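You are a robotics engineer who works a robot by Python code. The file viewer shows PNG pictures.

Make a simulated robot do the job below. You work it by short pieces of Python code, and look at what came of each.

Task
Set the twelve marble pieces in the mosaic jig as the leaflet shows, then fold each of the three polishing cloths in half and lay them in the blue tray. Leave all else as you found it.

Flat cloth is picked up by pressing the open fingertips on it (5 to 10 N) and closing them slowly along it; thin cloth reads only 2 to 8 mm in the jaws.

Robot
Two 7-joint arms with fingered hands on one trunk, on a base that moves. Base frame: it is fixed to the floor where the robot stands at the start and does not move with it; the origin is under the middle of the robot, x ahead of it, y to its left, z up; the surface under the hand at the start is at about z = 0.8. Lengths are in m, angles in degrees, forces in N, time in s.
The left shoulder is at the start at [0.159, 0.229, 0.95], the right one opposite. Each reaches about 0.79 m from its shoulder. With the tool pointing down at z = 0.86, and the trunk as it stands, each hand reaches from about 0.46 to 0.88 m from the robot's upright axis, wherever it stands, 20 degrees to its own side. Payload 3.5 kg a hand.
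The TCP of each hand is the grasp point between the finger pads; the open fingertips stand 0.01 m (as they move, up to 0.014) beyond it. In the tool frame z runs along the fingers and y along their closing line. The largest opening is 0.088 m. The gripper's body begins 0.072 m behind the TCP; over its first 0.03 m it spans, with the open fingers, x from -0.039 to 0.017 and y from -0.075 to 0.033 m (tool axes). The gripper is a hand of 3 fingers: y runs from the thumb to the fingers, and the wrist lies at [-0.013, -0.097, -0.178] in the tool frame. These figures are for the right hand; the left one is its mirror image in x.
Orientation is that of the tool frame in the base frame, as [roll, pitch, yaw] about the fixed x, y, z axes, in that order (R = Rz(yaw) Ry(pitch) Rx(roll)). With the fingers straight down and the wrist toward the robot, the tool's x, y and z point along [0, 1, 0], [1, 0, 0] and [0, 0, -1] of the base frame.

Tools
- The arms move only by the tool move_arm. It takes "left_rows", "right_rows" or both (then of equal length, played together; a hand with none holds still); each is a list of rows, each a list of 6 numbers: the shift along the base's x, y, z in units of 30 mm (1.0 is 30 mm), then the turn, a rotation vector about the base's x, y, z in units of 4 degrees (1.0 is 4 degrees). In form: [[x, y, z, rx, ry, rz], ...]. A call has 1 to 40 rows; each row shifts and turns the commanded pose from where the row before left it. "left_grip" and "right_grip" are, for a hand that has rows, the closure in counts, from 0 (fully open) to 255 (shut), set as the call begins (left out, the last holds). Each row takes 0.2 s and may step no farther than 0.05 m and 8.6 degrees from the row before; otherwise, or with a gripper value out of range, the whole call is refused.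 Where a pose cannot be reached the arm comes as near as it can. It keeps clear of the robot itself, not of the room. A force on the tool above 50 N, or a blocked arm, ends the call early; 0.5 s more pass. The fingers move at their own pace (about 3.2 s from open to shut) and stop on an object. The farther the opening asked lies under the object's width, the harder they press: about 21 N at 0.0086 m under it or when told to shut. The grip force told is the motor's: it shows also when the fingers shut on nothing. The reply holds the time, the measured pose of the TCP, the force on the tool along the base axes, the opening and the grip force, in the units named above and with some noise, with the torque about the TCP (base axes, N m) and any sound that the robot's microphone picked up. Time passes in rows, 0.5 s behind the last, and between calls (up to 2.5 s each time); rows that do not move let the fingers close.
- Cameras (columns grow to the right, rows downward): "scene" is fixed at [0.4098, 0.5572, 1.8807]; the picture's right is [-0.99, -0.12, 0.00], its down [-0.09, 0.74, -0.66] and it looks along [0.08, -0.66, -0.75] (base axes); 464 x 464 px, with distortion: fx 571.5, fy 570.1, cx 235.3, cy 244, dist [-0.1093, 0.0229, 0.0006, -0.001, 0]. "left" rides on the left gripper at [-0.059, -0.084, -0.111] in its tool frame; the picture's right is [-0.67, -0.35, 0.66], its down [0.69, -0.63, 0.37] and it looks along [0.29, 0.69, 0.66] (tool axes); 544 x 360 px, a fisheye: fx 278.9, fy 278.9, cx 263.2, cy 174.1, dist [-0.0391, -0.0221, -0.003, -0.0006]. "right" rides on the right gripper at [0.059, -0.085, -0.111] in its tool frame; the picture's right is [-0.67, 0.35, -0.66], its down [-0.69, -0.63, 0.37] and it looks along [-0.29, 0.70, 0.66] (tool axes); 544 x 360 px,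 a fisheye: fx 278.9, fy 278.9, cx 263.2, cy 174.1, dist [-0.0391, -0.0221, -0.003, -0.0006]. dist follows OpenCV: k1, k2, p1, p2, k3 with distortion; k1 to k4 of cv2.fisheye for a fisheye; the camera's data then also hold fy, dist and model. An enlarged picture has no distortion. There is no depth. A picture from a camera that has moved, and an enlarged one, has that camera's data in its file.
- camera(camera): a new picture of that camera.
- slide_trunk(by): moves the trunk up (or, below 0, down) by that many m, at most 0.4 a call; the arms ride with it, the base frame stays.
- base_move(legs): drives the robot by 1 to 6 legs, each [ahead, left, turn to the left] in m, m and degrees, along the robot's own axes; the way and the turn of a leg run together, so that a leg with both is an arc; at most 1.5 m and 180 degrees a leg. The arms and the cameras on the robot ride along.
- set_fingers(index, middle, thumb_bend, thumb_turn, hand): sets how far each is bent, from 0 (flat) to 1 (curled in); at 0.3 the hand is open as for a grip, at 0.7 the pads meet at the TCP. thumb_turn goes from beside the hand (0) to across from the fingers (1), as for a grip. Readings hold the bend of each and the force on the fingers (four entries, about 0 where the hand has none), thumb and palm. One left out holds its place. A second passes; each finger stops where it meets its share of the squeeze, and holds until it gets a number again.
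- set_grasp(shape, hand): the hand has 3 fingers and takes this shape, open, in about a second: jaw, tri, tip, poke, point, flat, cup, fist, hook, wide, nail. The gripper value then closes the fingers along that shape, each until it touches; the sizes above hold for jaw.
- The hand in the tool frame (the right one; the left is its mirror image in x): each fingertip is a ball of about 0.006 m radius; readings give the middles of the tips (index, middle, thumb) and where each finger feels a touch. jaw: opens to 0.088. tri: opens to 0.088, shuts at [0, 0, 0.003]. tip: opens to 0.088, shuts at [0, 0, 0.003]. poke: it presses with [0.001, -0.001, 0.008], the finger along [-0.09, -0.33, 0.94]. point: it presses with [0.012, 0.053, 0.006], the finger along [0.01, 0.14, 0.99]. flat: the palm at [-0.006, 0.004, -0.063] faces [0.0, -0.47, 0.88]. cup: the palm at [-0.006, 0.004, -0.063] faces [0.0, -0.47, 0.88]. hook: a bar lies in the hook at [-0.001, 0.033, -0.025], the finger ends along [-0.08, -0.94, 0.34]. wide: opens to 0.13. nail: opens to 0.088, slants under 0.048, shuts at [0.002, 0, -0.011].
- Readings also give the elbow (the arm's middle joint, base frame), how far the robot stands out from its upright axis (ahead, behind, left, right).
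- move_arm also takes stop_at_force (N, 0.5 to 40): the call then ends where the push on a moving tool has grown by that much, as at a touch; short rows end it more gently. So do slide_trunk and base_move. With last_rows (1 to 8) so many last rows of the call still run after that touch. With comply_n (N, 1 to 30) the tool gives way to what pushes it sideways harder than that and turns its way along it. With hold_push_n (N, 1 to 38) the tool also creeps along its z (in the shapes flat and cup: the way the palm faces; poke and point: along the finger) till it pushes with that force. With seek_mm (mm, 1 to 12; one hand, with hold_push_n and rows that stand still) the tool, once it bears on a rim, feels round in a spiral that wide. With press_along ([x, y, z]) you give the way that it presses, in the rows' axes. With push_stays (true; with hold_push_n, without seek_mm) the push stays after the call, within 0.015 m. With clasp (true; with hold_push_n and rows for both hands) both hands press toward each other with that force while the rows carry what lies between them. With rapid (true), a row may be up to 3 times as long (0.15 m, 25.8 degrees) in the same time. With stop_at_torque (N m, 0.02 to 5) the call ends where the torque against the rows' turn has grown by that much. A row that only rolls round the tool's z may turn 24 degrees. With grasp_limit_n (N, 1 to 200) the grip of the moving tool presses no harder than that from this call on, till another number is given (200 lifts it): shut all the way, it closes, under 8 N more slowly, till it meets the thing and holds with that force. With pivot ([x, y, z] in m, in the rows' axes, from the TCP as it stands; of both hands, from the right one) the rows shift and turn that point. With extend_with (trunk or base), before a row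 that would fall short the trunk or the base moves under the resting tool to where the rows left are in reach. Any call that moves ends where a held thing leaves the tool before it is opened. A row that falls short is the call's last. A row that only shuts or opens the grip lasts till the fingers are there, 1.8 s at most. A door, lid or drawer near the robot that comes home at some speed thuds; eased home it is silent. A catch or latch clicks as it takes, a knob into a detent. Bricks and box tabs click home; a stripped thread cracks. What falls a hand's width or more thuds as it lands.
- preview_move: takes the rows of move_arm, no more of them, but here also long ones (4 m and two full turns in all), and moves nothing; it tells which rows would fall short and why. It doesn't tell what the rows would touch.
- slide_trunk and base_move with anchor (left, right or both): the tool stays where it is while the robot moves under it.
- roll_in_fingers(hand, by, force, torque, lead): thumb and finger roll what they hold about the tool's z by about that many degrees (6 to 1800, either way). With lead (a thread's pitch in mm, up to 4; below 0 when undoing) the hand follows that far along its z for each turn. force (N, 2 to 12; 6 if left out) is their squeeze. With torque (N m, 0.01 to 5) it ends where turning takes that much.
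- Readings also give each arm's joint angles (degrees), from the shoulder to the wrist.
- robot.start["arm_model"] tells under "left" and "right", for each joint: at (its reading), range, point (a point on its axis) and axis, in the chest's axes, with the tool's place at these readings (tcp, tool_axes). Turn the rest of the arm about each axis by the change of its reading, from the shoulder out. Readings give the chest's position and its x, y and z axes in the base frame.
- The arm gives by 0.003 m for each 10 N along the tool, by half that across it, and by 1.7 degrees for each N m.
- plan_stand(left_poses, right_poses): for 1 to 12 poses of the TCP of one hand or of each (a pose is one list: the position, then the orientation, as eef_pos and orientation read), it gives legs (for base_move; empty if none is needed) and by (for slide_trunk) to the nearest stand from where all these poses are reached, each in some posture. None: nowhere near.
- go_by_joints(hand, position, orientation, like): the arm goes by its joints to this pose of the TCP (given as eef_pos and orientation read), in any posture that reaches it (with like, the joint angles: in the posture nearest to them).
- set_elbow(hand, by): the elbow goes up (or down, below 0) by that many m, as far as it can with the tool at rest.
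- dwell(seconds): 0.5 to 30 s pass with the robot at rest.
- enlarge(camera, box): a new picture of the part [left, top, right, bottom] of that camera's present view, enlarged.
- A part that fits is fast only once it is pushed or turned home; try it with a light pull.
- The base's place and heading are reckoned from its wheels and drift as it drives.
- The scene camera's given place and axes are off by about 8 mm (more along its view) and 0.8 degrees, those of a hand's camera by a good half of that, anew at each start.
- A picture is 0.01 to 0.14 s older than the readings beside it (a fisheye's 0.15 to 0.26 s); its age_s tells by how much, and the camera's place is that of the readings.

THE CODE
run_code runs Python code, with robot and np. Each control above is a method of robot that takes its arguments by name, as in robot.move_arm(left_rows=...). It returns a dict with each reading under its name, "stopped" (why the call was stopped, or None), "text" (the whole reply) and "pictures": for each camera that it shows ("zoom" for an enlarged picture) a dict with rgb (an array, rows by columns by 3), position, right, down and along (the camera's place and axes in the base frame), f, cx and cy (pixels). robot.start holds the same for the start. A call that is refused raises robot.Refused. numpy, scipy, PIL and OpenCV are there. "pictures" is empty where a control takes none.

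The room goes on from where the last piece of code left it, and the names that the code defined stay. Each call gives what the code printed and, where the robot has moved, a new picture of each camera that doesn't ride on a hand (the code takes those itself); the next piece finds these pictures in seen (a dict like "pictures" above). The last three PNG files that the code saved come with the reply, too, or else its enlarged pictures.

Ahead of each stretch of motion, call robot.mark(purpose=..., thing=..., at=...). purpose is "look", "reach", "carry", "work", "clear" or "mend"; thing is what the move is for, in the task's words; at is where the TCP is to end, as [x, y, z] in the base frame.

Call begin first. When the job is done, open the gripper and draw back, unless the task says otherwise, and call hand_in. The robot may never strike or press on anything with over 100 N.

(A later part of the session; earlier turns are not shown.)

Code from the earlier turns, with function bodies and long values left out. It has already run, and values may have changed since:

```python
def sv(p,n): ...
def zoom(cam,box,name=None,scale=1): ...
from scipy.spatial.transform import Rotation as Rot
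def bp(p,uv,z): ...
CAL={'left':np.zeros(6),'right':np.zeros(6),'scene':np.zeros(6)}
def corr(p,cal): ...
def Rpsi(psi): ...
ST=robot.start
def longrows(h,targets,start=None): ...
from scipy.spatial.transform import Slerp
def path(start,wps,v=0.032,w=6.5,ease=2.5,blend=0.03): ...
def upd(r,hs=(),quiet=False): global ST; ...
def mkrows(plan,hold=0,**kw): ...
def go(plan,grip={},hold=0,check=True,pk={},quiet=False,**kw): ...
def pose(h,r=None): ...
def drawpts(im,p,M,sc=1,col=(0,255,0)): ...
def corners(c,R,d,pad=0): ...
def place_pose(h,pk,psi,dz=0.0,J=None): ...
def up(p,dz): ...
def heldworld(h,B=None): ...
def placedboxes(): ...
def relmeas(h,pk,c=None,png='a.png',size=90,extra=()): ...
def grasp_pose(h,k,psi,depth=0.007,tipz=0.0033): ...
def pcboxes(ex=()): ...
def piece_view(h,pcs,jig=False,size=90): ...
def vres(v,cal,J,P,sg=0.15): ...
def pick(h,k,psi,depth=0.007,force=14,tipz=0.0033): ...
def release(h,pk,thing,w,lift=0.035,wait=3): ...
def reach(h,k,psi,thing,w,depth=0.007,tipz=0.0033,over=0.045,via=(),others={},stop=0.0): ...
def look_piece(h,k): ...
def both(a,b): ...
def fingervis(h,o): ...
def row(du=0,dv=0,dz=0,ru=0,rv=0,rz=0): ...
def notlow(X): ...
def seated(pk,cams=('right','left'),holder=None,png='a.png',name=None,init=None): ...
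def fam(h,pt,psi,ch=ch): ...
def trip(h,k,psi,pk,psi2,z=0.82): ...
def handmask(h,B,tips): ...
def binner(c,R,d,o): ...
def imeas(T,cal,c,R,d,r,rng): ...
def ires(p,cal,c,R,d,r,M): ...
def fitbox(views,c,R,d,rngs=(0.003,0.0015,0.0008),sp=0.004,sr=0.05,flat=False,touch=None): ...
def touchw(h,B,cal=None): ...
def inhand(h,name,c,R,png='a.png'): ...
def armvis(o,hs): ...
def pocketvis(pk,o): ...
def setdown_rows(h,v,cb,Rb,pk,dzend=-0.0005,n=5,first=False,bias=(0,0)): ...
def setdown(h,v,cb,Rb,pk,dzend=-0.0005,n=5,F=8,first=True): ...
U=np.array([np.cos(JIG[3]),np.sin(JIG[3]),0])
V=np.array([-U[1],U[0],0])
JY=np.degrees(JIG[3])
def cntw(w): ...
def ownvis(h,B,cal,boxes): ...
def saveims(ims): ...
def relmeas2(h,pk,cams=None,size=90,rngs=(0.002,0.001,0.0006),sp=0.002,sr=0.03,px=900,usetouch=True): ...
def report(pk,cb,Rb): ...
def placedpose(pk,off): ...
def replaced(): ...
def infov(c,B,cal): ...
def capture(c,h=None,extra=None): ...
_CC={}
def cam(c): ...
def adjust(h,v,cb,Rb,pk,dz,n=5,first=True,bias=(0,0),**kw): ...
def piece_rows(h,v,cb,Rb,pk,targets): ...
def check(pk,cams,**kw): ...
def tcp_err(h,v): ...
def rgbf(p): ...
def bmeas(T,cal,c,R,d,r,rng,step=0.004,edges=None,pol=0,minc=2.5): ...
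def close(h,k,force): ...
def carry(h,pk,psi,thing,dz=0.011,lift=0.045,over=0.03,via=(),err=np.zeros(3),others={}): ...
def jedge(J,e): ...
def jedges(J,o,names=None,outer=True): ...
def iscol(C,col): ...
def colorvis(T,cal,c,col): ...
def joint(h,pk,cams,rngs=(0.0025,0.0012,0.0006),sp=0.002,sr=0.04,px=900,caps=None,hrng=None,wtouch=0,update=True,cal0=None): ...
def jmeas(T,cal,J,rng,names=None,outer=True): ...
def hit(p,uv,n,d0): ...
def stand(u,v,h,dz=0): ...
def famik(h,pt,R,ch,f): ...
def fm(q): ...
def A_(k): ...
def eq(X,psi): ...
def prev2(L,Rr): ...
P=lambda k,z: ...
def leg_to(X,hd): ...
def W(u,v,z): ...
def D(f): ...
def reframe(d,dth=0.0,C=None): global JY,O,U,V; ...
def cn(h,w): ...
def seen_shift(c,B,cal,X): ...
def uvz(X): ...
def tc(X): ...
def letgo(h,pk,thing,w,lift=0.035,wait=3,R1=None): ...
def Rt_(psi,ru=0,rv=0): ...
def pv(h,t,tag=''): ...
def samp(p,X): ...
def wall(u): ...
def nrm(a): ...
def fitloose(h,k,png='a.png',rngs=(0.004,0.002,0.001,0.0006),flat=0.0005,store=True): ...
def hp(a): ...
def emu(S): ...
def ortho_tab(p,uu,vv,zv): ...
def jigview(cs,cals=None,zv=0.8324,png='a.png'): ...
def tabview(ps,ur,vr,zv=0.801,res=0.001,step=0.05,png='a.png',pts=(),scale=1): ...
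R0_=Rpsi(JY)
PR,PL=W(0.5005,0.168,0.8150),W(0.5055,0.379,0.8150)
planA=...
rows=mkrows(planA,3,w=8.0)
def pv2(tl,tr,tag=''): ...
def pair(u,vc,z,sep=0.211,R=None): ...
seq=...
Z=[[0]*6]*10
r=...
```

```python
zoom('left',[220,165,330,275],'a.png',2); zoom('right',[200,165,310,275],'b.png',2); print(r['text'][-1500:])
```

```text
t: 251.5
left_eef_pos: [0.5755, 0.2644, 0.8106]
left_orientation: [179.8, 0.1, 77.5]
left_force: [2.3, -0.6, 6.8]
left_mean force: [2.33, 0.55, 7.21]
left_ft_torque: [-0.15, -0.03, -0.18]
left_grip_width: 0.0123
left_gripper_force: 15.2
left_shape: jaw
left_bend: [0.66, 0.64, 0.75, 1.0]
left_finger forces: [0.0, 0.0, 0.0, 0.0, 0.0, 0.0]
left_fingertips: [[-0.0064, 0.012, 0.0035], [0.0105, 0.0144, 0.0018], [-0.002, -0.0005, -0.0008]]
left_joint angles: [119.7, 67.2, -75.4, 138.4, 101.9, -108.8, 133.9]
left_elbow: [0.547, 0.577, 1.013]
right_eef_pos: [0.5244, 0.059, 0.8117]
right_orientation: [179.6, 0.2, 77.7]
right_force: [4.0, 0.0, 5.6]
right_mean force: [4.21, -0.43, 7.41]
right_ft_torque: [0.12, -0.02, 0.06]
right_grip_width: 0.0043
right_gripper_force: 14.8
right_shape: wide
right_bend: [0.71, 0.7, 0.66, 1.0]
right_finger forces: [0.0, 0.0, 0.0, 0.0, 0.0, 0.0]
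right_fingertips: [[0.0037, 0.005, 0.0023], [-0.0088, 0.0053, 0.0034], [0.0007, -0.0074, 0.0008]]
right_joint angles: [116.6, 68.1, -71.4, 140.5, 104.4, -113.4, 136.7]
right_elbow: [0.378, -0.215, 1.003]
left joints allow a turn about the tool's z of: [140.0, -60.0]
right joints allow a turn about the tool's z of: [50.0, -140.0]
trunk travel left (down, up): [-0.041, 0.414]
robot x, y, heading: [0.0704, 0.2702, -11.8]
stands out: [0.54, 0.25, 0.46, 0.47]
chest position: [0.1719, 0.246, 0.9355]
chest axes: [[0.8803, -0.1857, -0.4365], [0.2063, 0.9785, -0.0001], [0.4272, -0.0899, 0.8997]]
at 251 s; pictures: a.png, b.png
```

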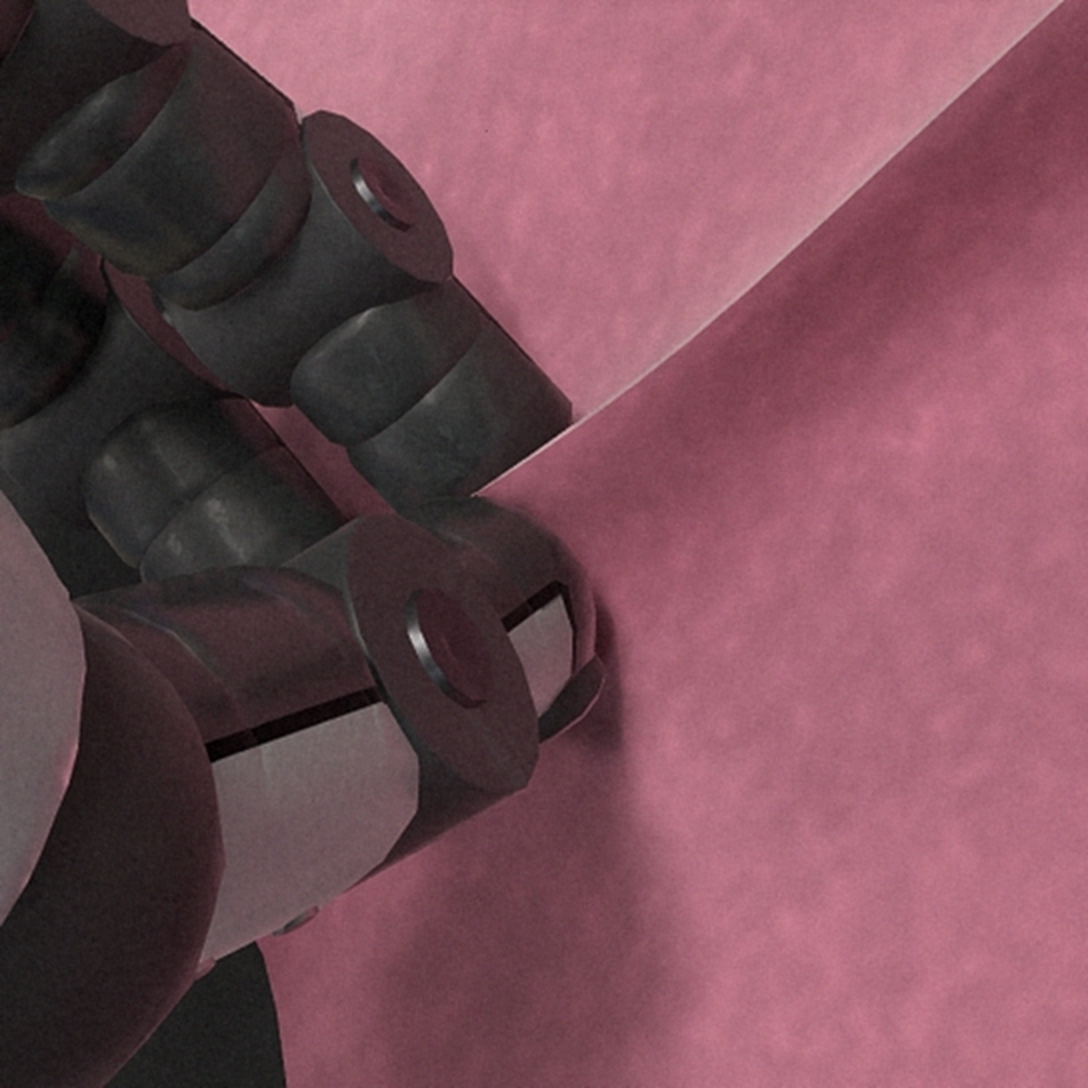

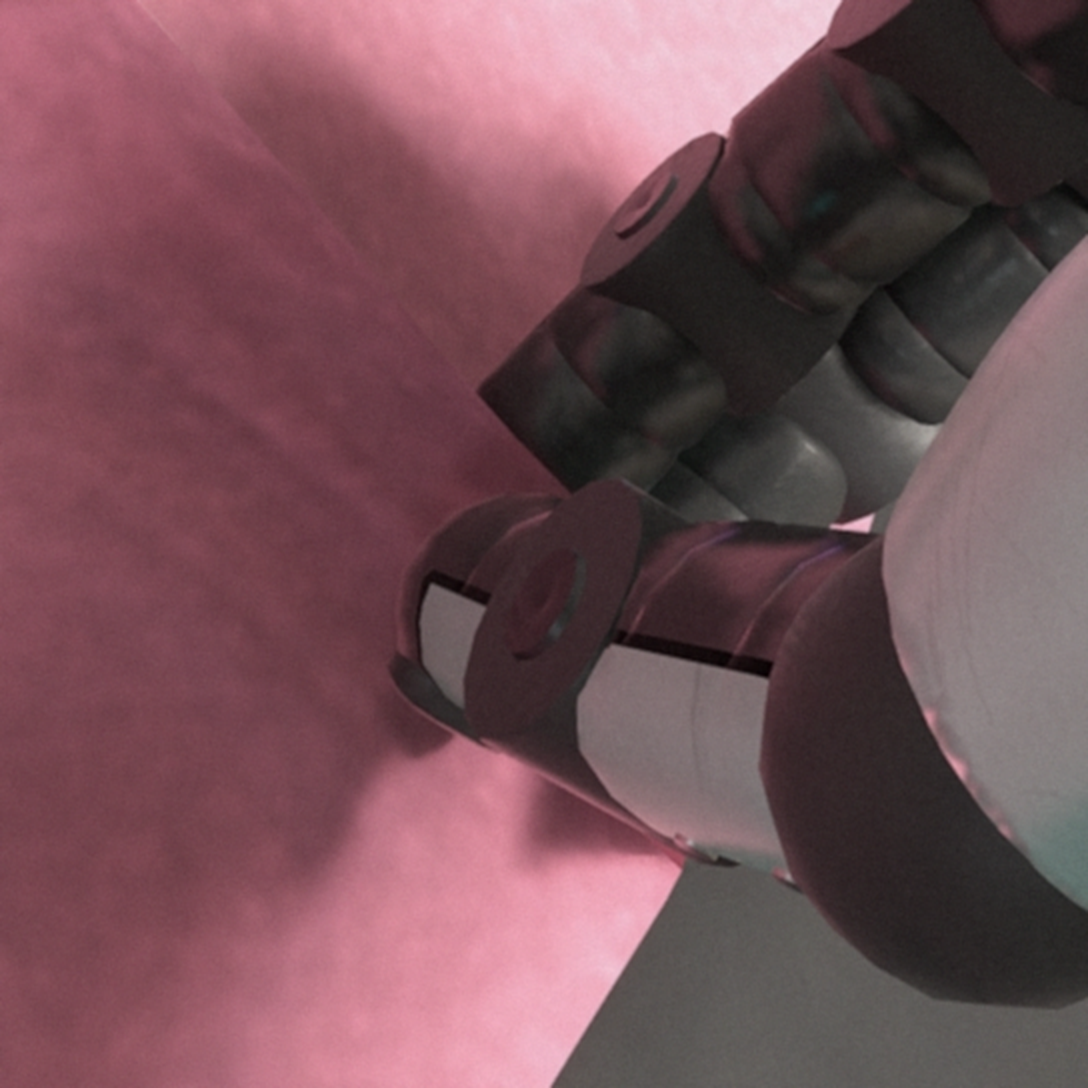

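```python
robot.mark(purpose='work',thing='pink polishing cloth: fold it in half by lifting its middle line',at=up(pose('right')[0],0.17).tolist())
rows=[row(dz=d) for d in (2,4,7,10,12,12,8)]+[[0]*6]
r=upd(robot.move_arm(left_rows=rows,right_rows=rows),['left','right'])
sv(cam('left'),'a.png'); sv(cam('right'),'b.png'); zoom('scene',[100,330,290,464],'c.png',2)
```

```text
t 253.4 stopped None chest [0.1726, 0.2457, 0.9353] [-0.041, 0.414]
  left [0.575, 0.264, 0.8629] [-179.9, -0.1, 77.4] F [0.1, 0.3, -2.4] w 0.0118 gf 15.3 ff [0.0, 0.0, 0.0, 0.0, 0.1, 0.0] 
    q [127.5, 69.1, -72.7, 135.2, 112.9, -110.2, 130.4] tips [[-0.0043, 0.0121, 0.0027], [0.0105, 0.0144, 0.0018], [-0.002, -0.0005, -0.0008]]
  right [0.5235, 0.0588, 0.8637] [179.9, 0.2, 77.6] F [2.7, 1.0, -2.9] w 0.0038 gf 14.9 ff [0.0, 0.0, 0.1, 0.0, 0.1, 0.0] 
    q [124.8, 70.2, -68.8, 137.4, 115.4, -114.4, 133.5] tips [[0.0037, 0.005, 0.0023], [-0.0084, 0.0036, 0.0038], [0.0007, -0.0074, 0.0008]]
   left joints allow a turn about the tool's z of : [120.0, -60.0]
   right joints allow a turn about the tool's z of : [50.0, -120.0]
at 253 s; pictures: scene, a.png, b.png, c.png
```

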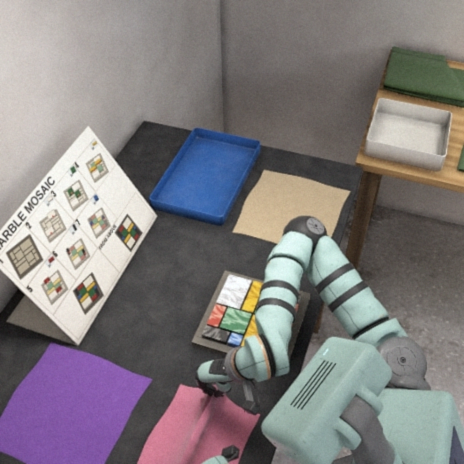

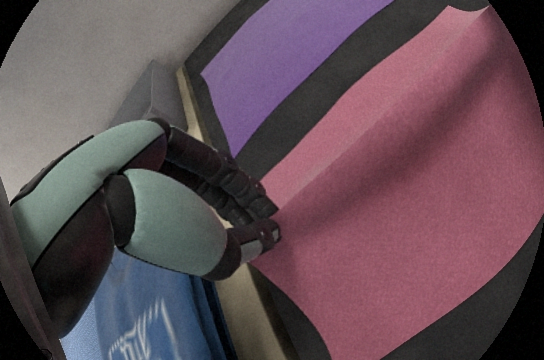

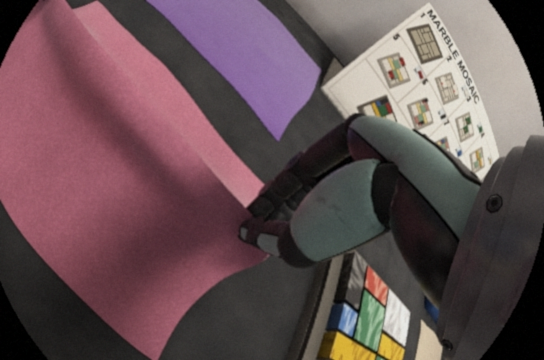

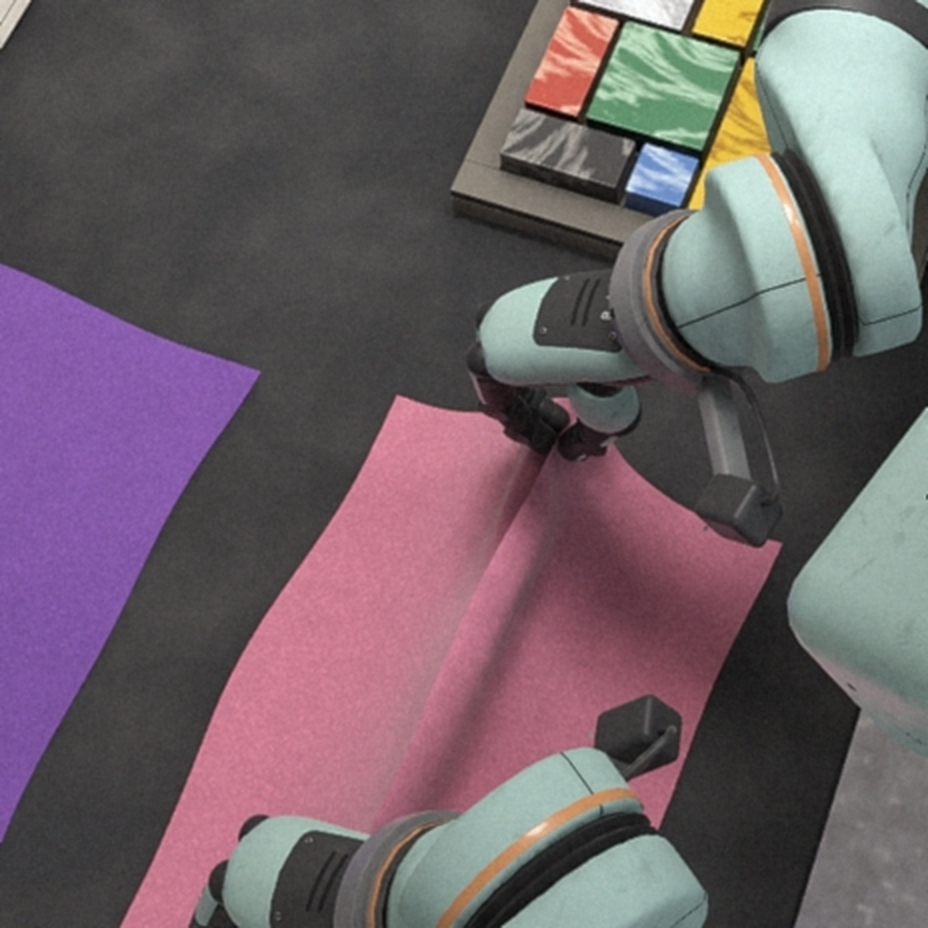

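```python
def both_rows(deltas,**kw):
    """same path for both hands; deltas: list of (du,dv,dz[,step]) in m from the present pose"""
    p0,R0=pose('right')
    wps=[(p0+d[0]*U+d[1]*V+[0,0,d[2]],R0,*d[3:]) for d in deltas]
    return longrows('right',path((p0,R0),wps,**kw))
rows=both_rows([(0,0,0.075,0.018),(0.06,0,0.127,0.018)])+[[0]*6]*3
print(len(rows))
r=upd(robot.move_arm(left_rows=rows,right_rows=rows),['left','right'])
print(tc(pose('left')[0]),tc(pose('right')[0]))
sv(cam('left'),'a.png'); sv(cam('right'),'b.png'); zoom('scene',[100,300,290,464],'c.png',2)
```

```text
15
t 256.4 stopped None chest [0.1729, 0.2456, 0.935] [-0.041, 0.414]
  left [0.6341, 0.2511, 0.9891] [-179.9, -0.1, 77.4] F [-0.2, 1.1, -0.7] w 0.0118 gf 15.2 ff [0.1, 0.0, 0.0, 0.0, 0.0, 0.1] 
    q [138.4, 66.1, -69.0, 109.5, 126.6, -116.7, 112.5] tips [[-0.0043, 0.0121, 0.0027], [0.0105, 0.0144, 0.0018], [-0.002, -0.0005, -0.0008]]
  right [0.5823, 0.0458, 0.9904] [179.9, 0.2, 77.6] F [1.1, 0.6, -0.8] w 0.002 gf 15.5 ff [0.1, 0.1, 0.0, 0.0, 0.0, 0.1] 
    q [135.5, 67.2, -64.4, 111.6, 128.9, -122.0, 116.5] tips [[0.0016, 0.0052, 0.0026], [-0.0091, 0.0032, 0.0042], [0.0007, -0.0074, 0.0008]]
   left_mean force : [-0.16, 1.12, -0.64]
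   right_mean force : [1.15, 0.62, -0.85]
   left joints allow a turn about the tool's z of : [100.0, -70.0]
   right joints allow a turn about the tool's z of : [60.0, -100.0]
[0.56566093 0.37983424 0.98924439] [0.56009335 0.16848382 0.99033056]
at 257 s; pictures: scene, a.png, b.png, c.png
```

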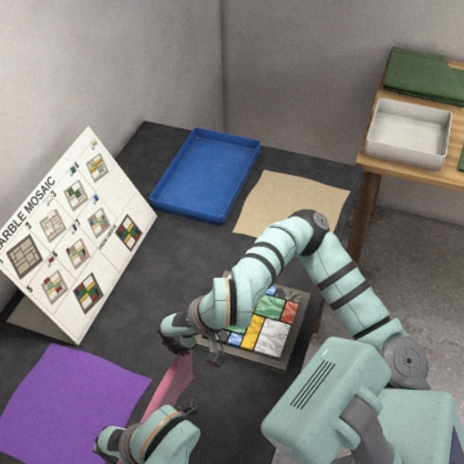

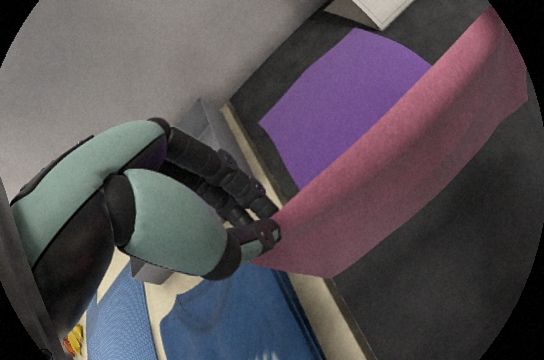

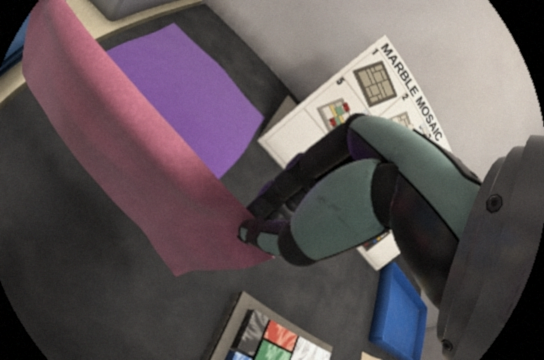

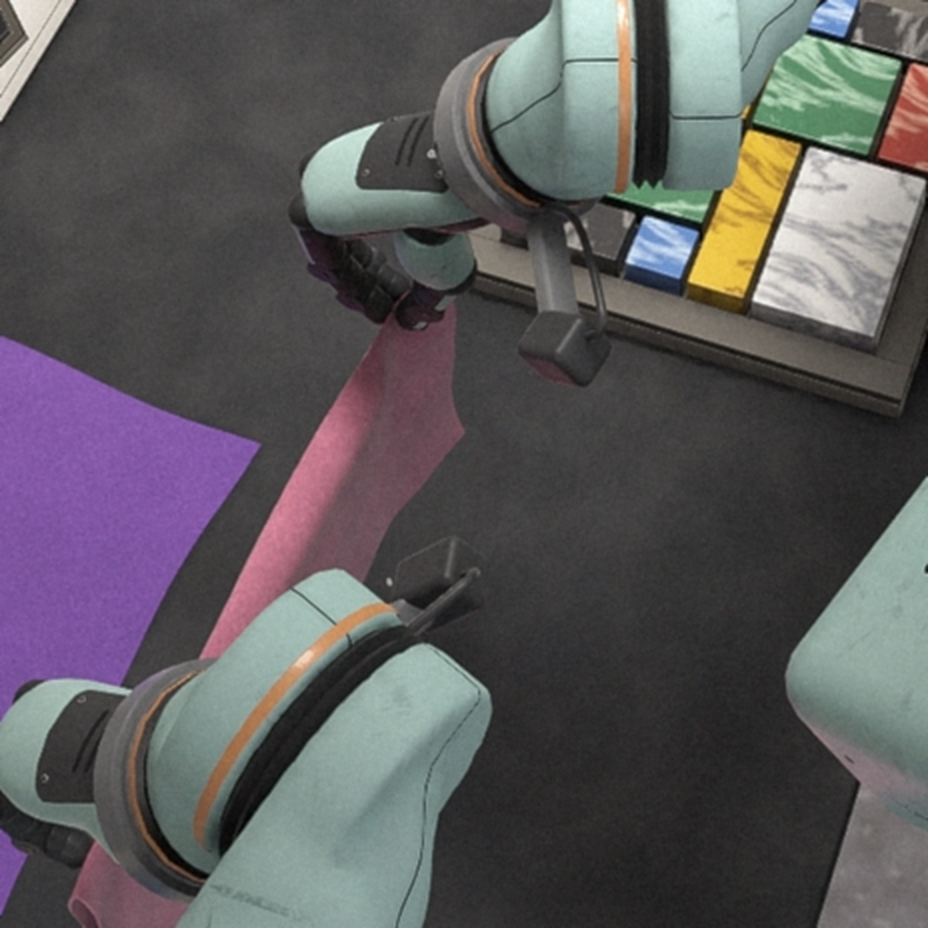

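```python
_CC.clear()
sv(cam('left'),'a.png'); sv(cam('right'),'b.png'); zoom('scene',[100,330,234,464],'c.png',2)
```

```text
at 257 s; pictures: a.png, b.png, c.png
```

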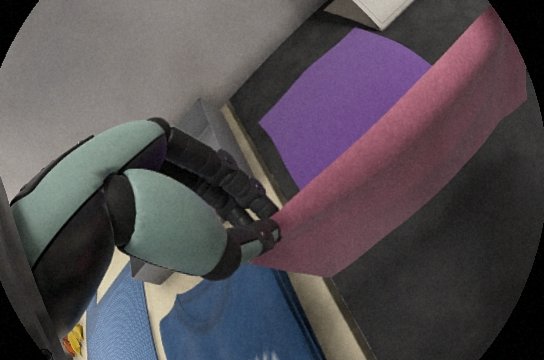

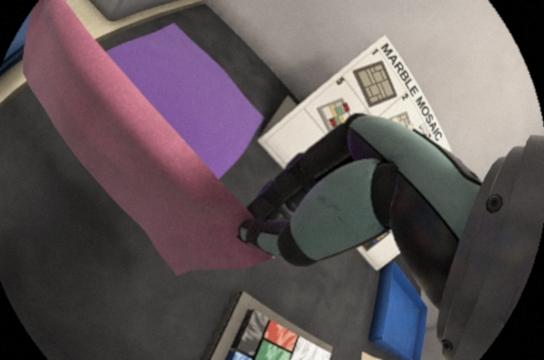

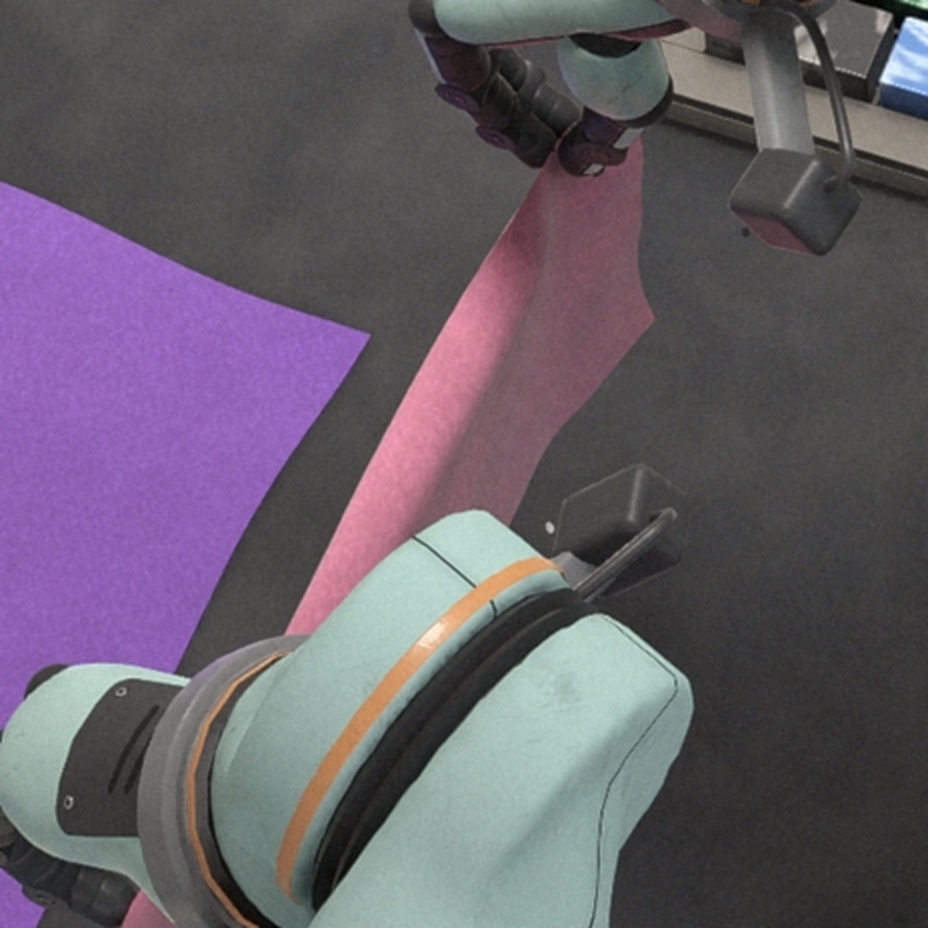

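```python
BL,BR=corr(cam('left'),CAL['left']),corr(cam('right'),CAL['right'])
def tri2(obs):
    A=np.zeros((3,3)); b=np.zeros(3); L=[]
    for p,uv in obs:
        o=np.array(p['position']); d=np.array(bp(p,np.array([uv],float),o[2]-0.1)).reshape(3)-o; d/=np.linalg.norm(d)
        M=np.eye(3)-np.outer(d,d); A+=M; b+=M@o; L.append((o,M))
    X=np.linalg.solve(A,b); return tc(X).round(4),[round(np.linalg.norm(M@(X-o))*1000,1) for o,M in L]
print(tri2([(BR,(177,275)),(BL,(527,98))]),tri2([(BL,(331,277)),(BR,(24,75))]))
zs=corr(zoom('scene',[140,115,365,340]),CAL['scene'])
tabview([zs],(0.33,0.92),(-0.70,-0.25),zv=0.841,png='a.png',scale=1.6)
tabview([zs],(0.33,0.92),(-0.70,-0.25),zv=0.802,png='b.png',scale=1.6)
print(tc(np.r_[ST['robot x, y, heading'][:2],0]),ST['robot x, y, heading'][2]-JY,tc(ST['left_elbow']),tc(ST['right_elbow']),ST['stands out'])
```

```text
(array([0.5458, 0.1529, 0.8707]), [np.float64(0.3), np.float64(0.3)]) (array([0.5756, 0.4139, 0.8546]), [np.float64(0.2), np.float64(0.2)])
[0.01184067 0.27676058 0.        ] 0.7834421640683153 [0.39043293 0.6582035  1.086     ] [ 0.39984189 -0.10917937  1.078     ] [0.6, 0.25, 0.44, 0.45]
at 257 s; pictures: a.png, b.png
```

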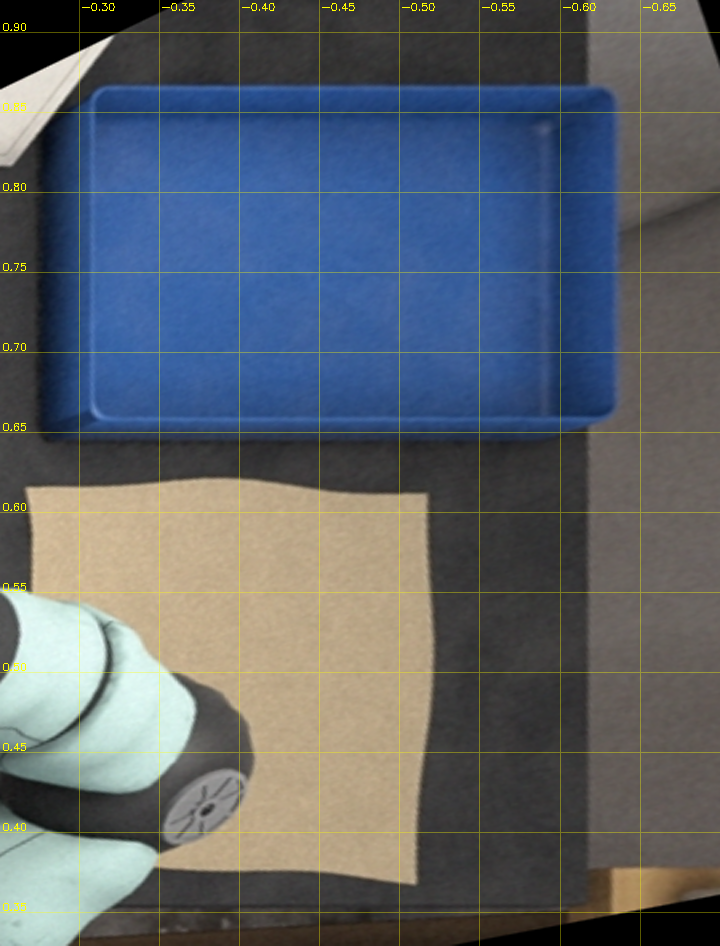

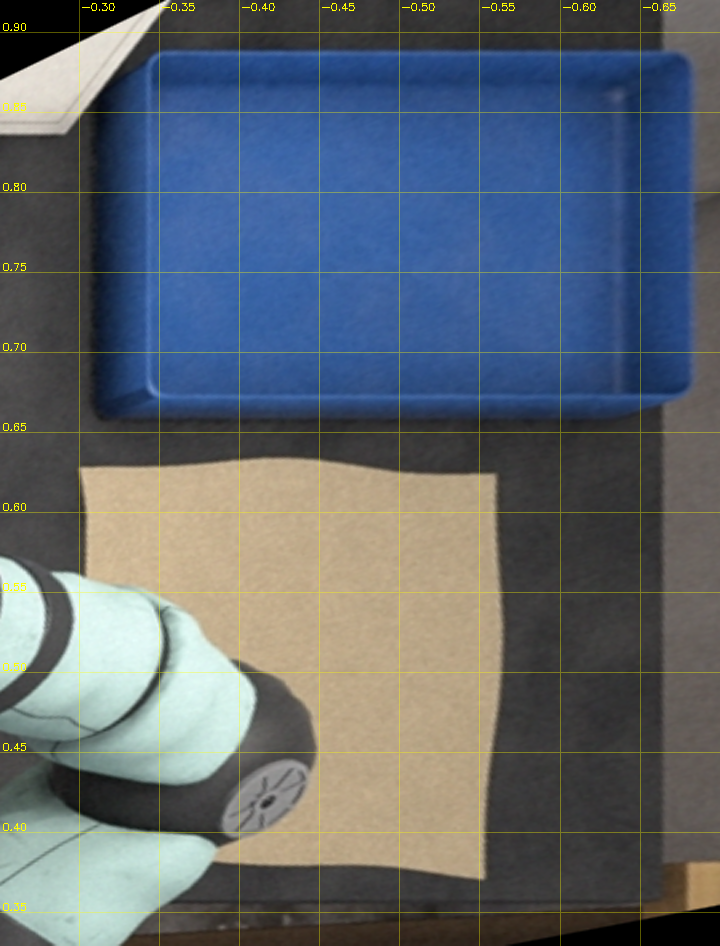

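```python
robot.mark(purpose='carry',thing='pink polishing cloth',at=W(0.712,-0.578,0.822).tolist())
r=upd(robot.base_move(legs=[[0.0,-0.695,0.0]]),['left','right'])
print(r['robot x, y, heading'],tc(np.r_[r['robot x, y, heading'][:2],0]),tc(pose('right')[0]),tc(pose('left')[0]))
PS=[corr(cam(c_),CAL[c_]) for c_ in ('left','right')]
tabview(PS,(0.55,0.92),(-0.70,-0.25),zv=0.841,png='a.png',scale=1.5)
sv(cam('left'),'b.png'); sv(cam('right'),'c.png')
```

```text
t 260.8 stopped None chest [0.0251, -0.4451, 0.935] [-0.04, 0.414]
  left [0.4863, -0.4435, 0.9888] [-179.9, 0.0, 77.0] F [0.8, 0.9, -1.0] w 0.0118 gf 15.3 ff [0.0, 0.1, 0.1, 0.1, 0.0, 0.0] 
    q [138.4, 66.1, -69.0, 109.5, 126.6, -116.8, 112.5] tips [[-0.0046, 0.011, 0.0023], [0.0105, 0.0144, 0.0018], [-0.002, -0.0005, -0.0008]]
  right [0.4331, -0.6482, 0.9907] [179.9, 0.2, 77.2] F [0.0, -0.6, 0.1] w 0.002 gf 14.7 ff [0.0, 0.0, 0.0, 0.0, 0.1, 0.0] 
    q [135.6, 67.1, -64.4, 111.5, 128.9, -122.0, 116.5] tips [[0.0016, 0.0052, 0.0026], [-0.0091, 0.0032, 0.0042], [0.0007, -0.0074, 0.0008]]
[-0.0782, -0.4208, -12.5] [ 0.01735217 -0.43001561  0.        ] [ 0.56571585 -0.54137882  0.99055334] [ 0.57284435 -0.3303115   0.98900081]
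at 261 s; pictures: scene, a.png, b.png, c.png
```

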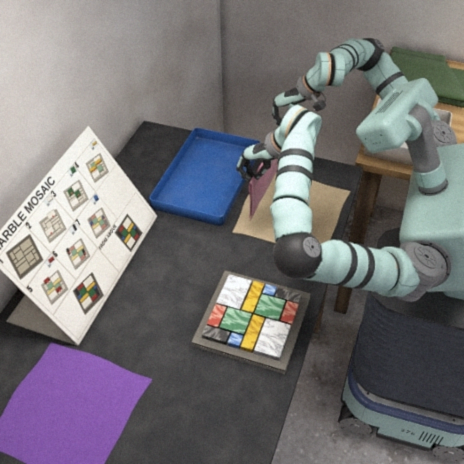

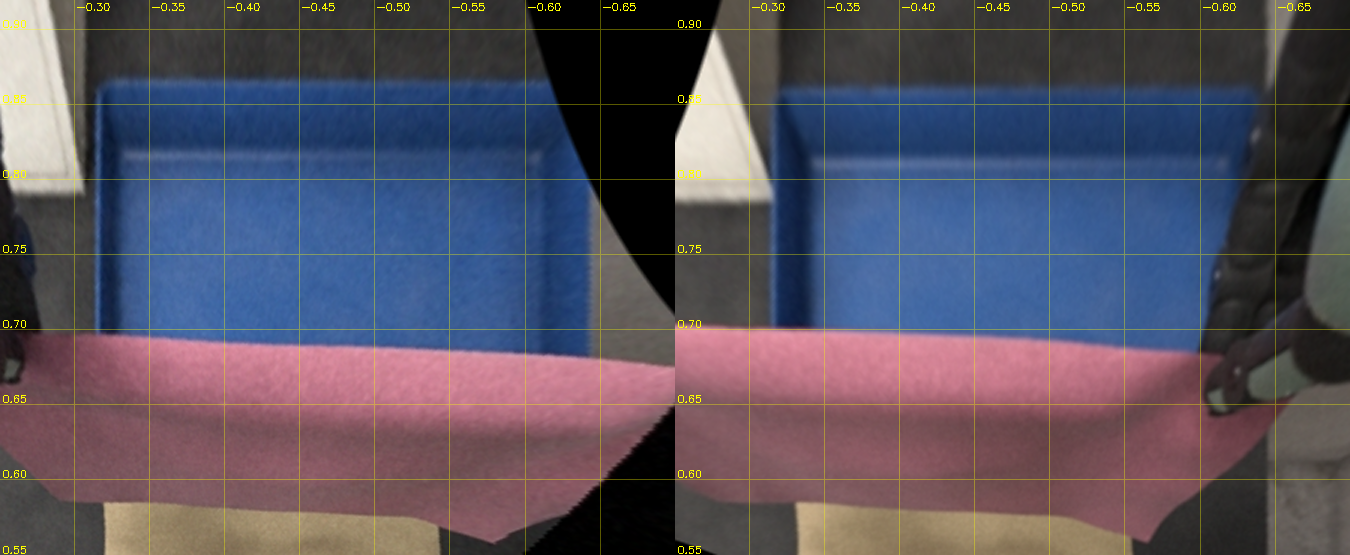

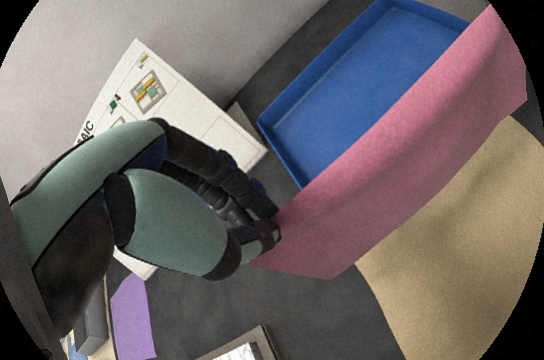

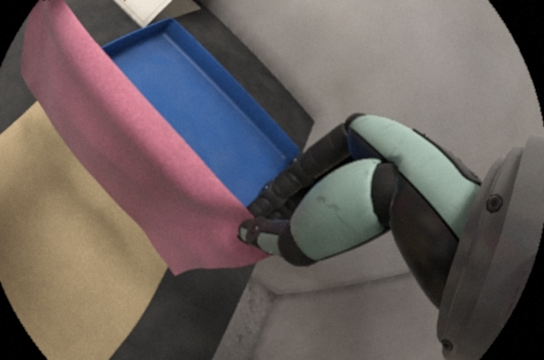

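```python
reframe(-0.007*V-0.002*U)
TV=-0.4715
def pairplan(wps,sep,R=None):
    """wps: (u,vc,z[,step]) for the middle between the hands"""
    R=Rpsi(JY) if R is None else R
    return {'left':[(W(w[0],w[1]+sep/2,w[2]),R,*w[3:]) for w in wps],'right':[(W(w[0],w[1]-sep/2,w[2]),R,*w[3:]) for w in wps]}
def pairrows(wps,sep,R=None,**kw):
    """one timing for both hands; small offsets from the ideal pair are taken out along the way"""
    R=Rpsi(JY) if R is None else R
    (pl,Rl),(pr,Rr)=pose('left'),pose('right'); m=(pl+pr)/2
    tg=path((m,R),[(W(*w[:3]),R,*w[3:]) for w in wps],**kw); n=len(tg); out={}
    for h,p,Rh,s in (('left',pl,Rl,1),('right',pr,Rr,-1)):
        T=[]; sl=Slerp([0,1],Rot.from_matrix([Rh,R]))
        for i,(q,_) in enumerate(tg):
            a=min(1,(i+1)/(0.6*n))
            T.append((q+(1-a)*(p-m)+a*s*sep/2*V,sl(a).as_matrix()))
        out[h+'_rows']=longrows(h,T)
    return out
def hold(rows,n): return {k:v_+[[0]*6]*n for k,v_ in rows.items()}
SEP=float(np.linalg.norm(pose('left')[0]-pose('right')[0])); print(SEP)
rows=pairrows([(0.73,TV,0.992,0.024),(0.834,TV,0.953,0.02)],SEP,ease=3.5)
t=robot.preview_move(**rows)['text']; print(len(rows['left_rows']),t)
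if 'fall short' not in t:
    r=upd(robot.move_arm(**hold(rows,3)),['left','right'])
    print(tc(pose('right')[0]),tc(pose('left')[0]))
    sv(cam('left'),'a.png'); sv(cam('right'),'b.png'); zoom('scene',[130,70,300,240],'c.png',2)
```

```text
0.21119337342718578
16 left hand would fall short: row 14, 15 (row 14: the arm is stretched; short by 0.011 m and 0.0 degrees; no clear posture reaches the last pose from here; it does with the base 0.1 m ahead and 0.0 to the left; it does with the tool turned by [-7.0, -29.0, 0.0] degrees about the base axes; with extend_with the robot looks for a place from which the rows are in reach)
left fingertips at the last pose, as now bent (base frame): [[0.739, -0.55, 0.95], [0.746, -0.536, 0.952], [0.729, -0.545, 0.954]]
right fingertips at the last pose, as now bent (base frame): [[0.689, -0.748, 0.95], [0.685, -0.758, 0.949], [0.677, -0.746, 0.952]]
at 261 s; pictures: scene
```

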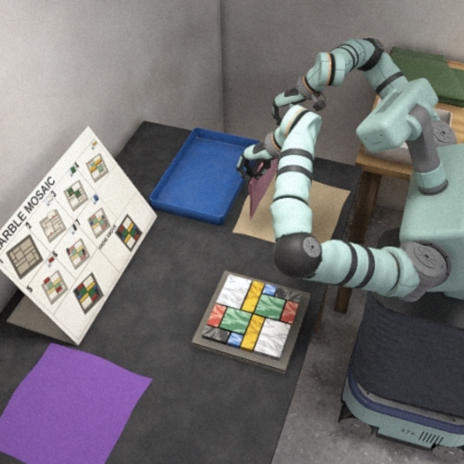

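```python
def Rp(pitch): return Rt_(JY,0,-pitch)   # >0: fingertips point ahead
def pairrows(wps,sep,**kw):
    """wps: (u,vc,z,pitch[,step]); one timing for both hands"""
    (pl,Rl),(pr,Rr)=pose('left'),pose('right'); m=(pl+pr)/2; Rm=Rot.from_matrix([Rl,Rr]).mean().as_matrix()
    tg=path((m,Rm),[(W(*w[:3]),Rp(w[3]),*w[4:]) for w in wps],**kw); n=len(tg); out={}
    for h,p,Rh,s in (('left',pl,Rl,1),('right',pr,Rr,-1)):
        T=[]; e=Rot.from_matrix(Rh@Rm.T).as_rotvec()
        for i,(q,Q) in enumerate(tg):
            a=min(1,(i+1)/(0.6*n))
            T.append((q+(1-a)*(p-m)+a*s*sep/2*V,Rot.from_rotvec(e*(1-a)).as_matrix()@Q))
        out[h+'_rows']=longrows(h,T)
    return out
print(uvz(Rp(12)[:,2]))
rows=pairrows([(0.73,TV,0.992,8,0.024),(0.834,TV,0.953,12,0.02)],SEP,ease=3.5)
t=robot.preview_move(**rows)['text']; print(len(rows['left_rows']),t)
if 'fall short' not in t:
    r=upd(robot.move_arm(**hold(rows,3)),['left','right'])
    print(tc(pose('right')[0]),tc(pose('left')[0]))
    sv(cam('left'),'a.png'); sv(cam('right'),'b.png'); zoom('scene',[130,70,300,240],'c.png',2)
```

```text
[ 2.07911691e-01  3.80513646e-18 -9.78147601e-01]
16 every row is in reach
left fingertips at the last pose, as now bent (base frame): [[0.74, -0.55, 0.952], [0.746, -0.536, 0.955], [0.729, -0.545, 0.954]]
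right fingertips at the last pose, as now bent (base frame): [[0.689, -0.748, 0.951], [0.685, -0.759, 0.949], [0.677, -0.747, 0.95]]
t 265.5 stopped None chest [0.026, -0.4462, 0.9348] [-0.04, 0.414]
  left [0.73, -0.5432, 0.9531] [168.0, 0.0, 77.3] F [-0.2, 0.8, -1.7] w 0.0118 gf 14.6 ff [0.1, 0.0, 0.0, 0.1, 0.0, 0.0] 
    q [127.1, 32.9, -64.2, 45.4, 83.0, -84.5, 66.1] tips [[-0.0046, 0.011, 0.0023], [0.0105, 0.0144, 0.0018], [-0.002, -0.0005, -0.0008]]
  right [0.6831, -0.7496, 0.9528] [167.9, 0.0, 77.4] F [2.5, -0.6, -0.7] w 0.0 gf 14.4 ff [0.1, 0.1, 0.0, 0.0, 0.0, 0.0] 
    q [119.0, 46.1, -54.7, 57.4, 81.9, -88.0, 62.0] tips [[0.0008, 0.0041, 0.0033], [-0.0095, 0.0018, 0.0037], [0.0012, -0.0076, 0.0021]]
   left_mean force : [-0.35, 0.56, -1.84]
   right_mean force : [2.22, -1.17, -0.87]
   left joints allow a turn about the tool's z of : [40.0, -30.0]
   right joints allow a turn about the tool's z of : [50.0, -50.0]
[ 0.83405127 -0.57885148  0.95250514] [ 0.83431527 -0.36738359  0.95326939]
at 266 s; pictures: scene, a.png, b.png, c.png
```

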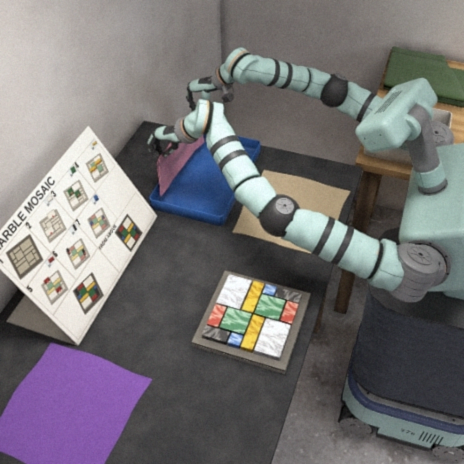

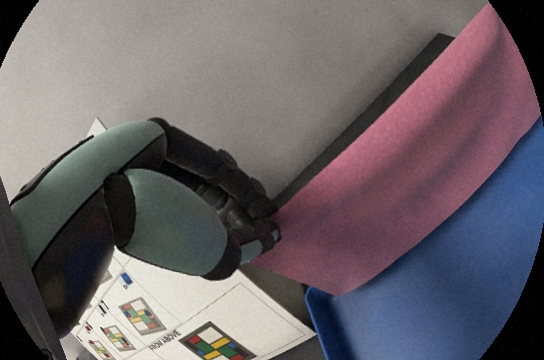

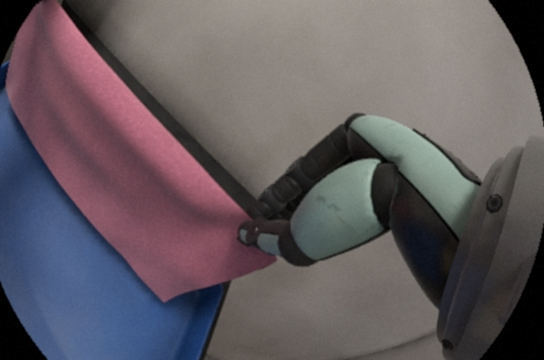

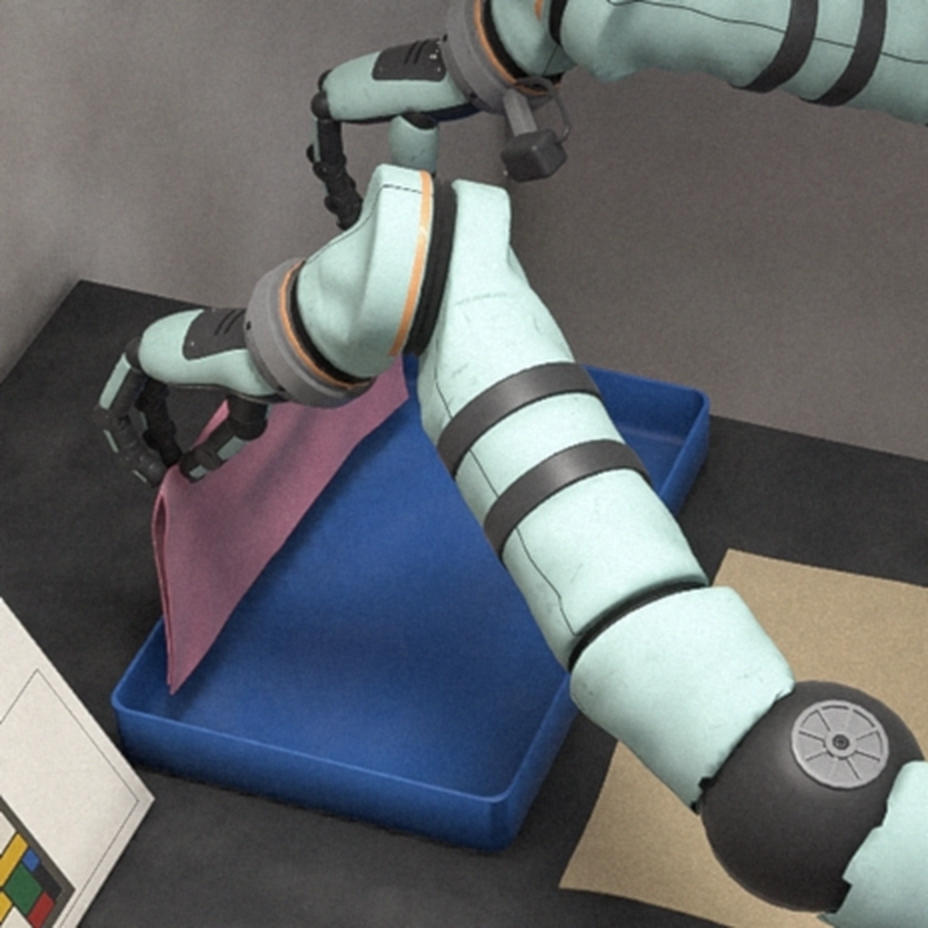

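```python
BL,BR=corr(cam('left'),CAL['left']),corr(cam('right'),CAL['right'])
print(tri2([(BL,(338,296)),(BR,(6,88))]))
robot.mark(purpose='carry',thing='pink polishing cloth: lay it folded in the blue tray',at=W(0.714,TV-SEP/2,0.822).tolist())
rows=pairrows([(0.828,TV,0.936,12,0.012),(0.768,TV,0.884,10,0.013),(0.716,TV,0.823,6,0.013)],SEP,ease=2.5)
t=robot.preview_move(**rows)['text']; print(len(rows['left_rows']),t)
if 'fall short' not in t:
    r=upd(robot.move_arm(**hold(rows,2)),['left','right'])
    print(tc(pose('right')[0]),tc(pose('left')[0]))
    sv(cam('left'),'a.png'); sv(cam('right'),'b.png'); zoom('scene',[140,105,280,245],'c.png',2)
```

```text
(array([ 0.8522, -0.3297,  0.8177]), [np.float64(1.4), np.float64(1.4)])
17 every row is in reach
left fingertips at the last pose, as now bent (base frame): [[0.625, -0.523, 0.821], [0.63, -0.509, 0.823], [0.614, -0.517, 0.823]]
right fingertips at the last pose, as now bent (base frame): [[0.573, -0.721, 0.821], [0.569, -0.731, 0.819], [0.561, -0.719, 0.82]]
t 270.2 stopped None chest [0.0253, -0.4459, 0.9356] [-0.04, 0.414]
  left [0.6147, -0.5152, 0.8228] [173.8, -0.2, 77.5] F [-0.3, 0.9, -0.4] w 0.0118 gf 15.6 ff [0.0, 0.1, 0.1, 0.1, 0.1, 0.0] 
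    q [113.6, 49.2, -70.3, 93.4, 83.6, -95.4, 100.6] tips [[-0.0046, 0.011, 0.0023], [0.0105, 0.0144, 0.0018], [-0.002, -0.0005, -0.0008]]
  right [0.568, -0.7213, 0.8233] [174.0, -0.1, 77.8] F [1.9, 0.0, -1.1] w 0.0 gf 15.0 ff [0.1, 0.1, 0.0, 0.0, 0.1, 0.1] 
    q [101.6, 61.6, -57.6, 100.4, 83.1, -95.0, 90.4] tips [[0.0008, 0.0041, 0.0033], [-0.0095, 0.0018, 0.0037], [0.0012, -0.0076, 0.0021]]
   left_mean force : [-0.1, 0.76, -1.39]
   right_mean force : [2.41, -0.5, -0.55]
   left joints allow a turn about the tool's z of : [120.0, -90.0]
   right joints allow a turn about the tool's z of : [100.0, -130.0]
[ 0.71549635 -0.5763374   0.82318526] [ 0.71575124 -0.36531357  0.8229321 ]
at 270 s; pictures: scene, a.png, b.png, c.png
```

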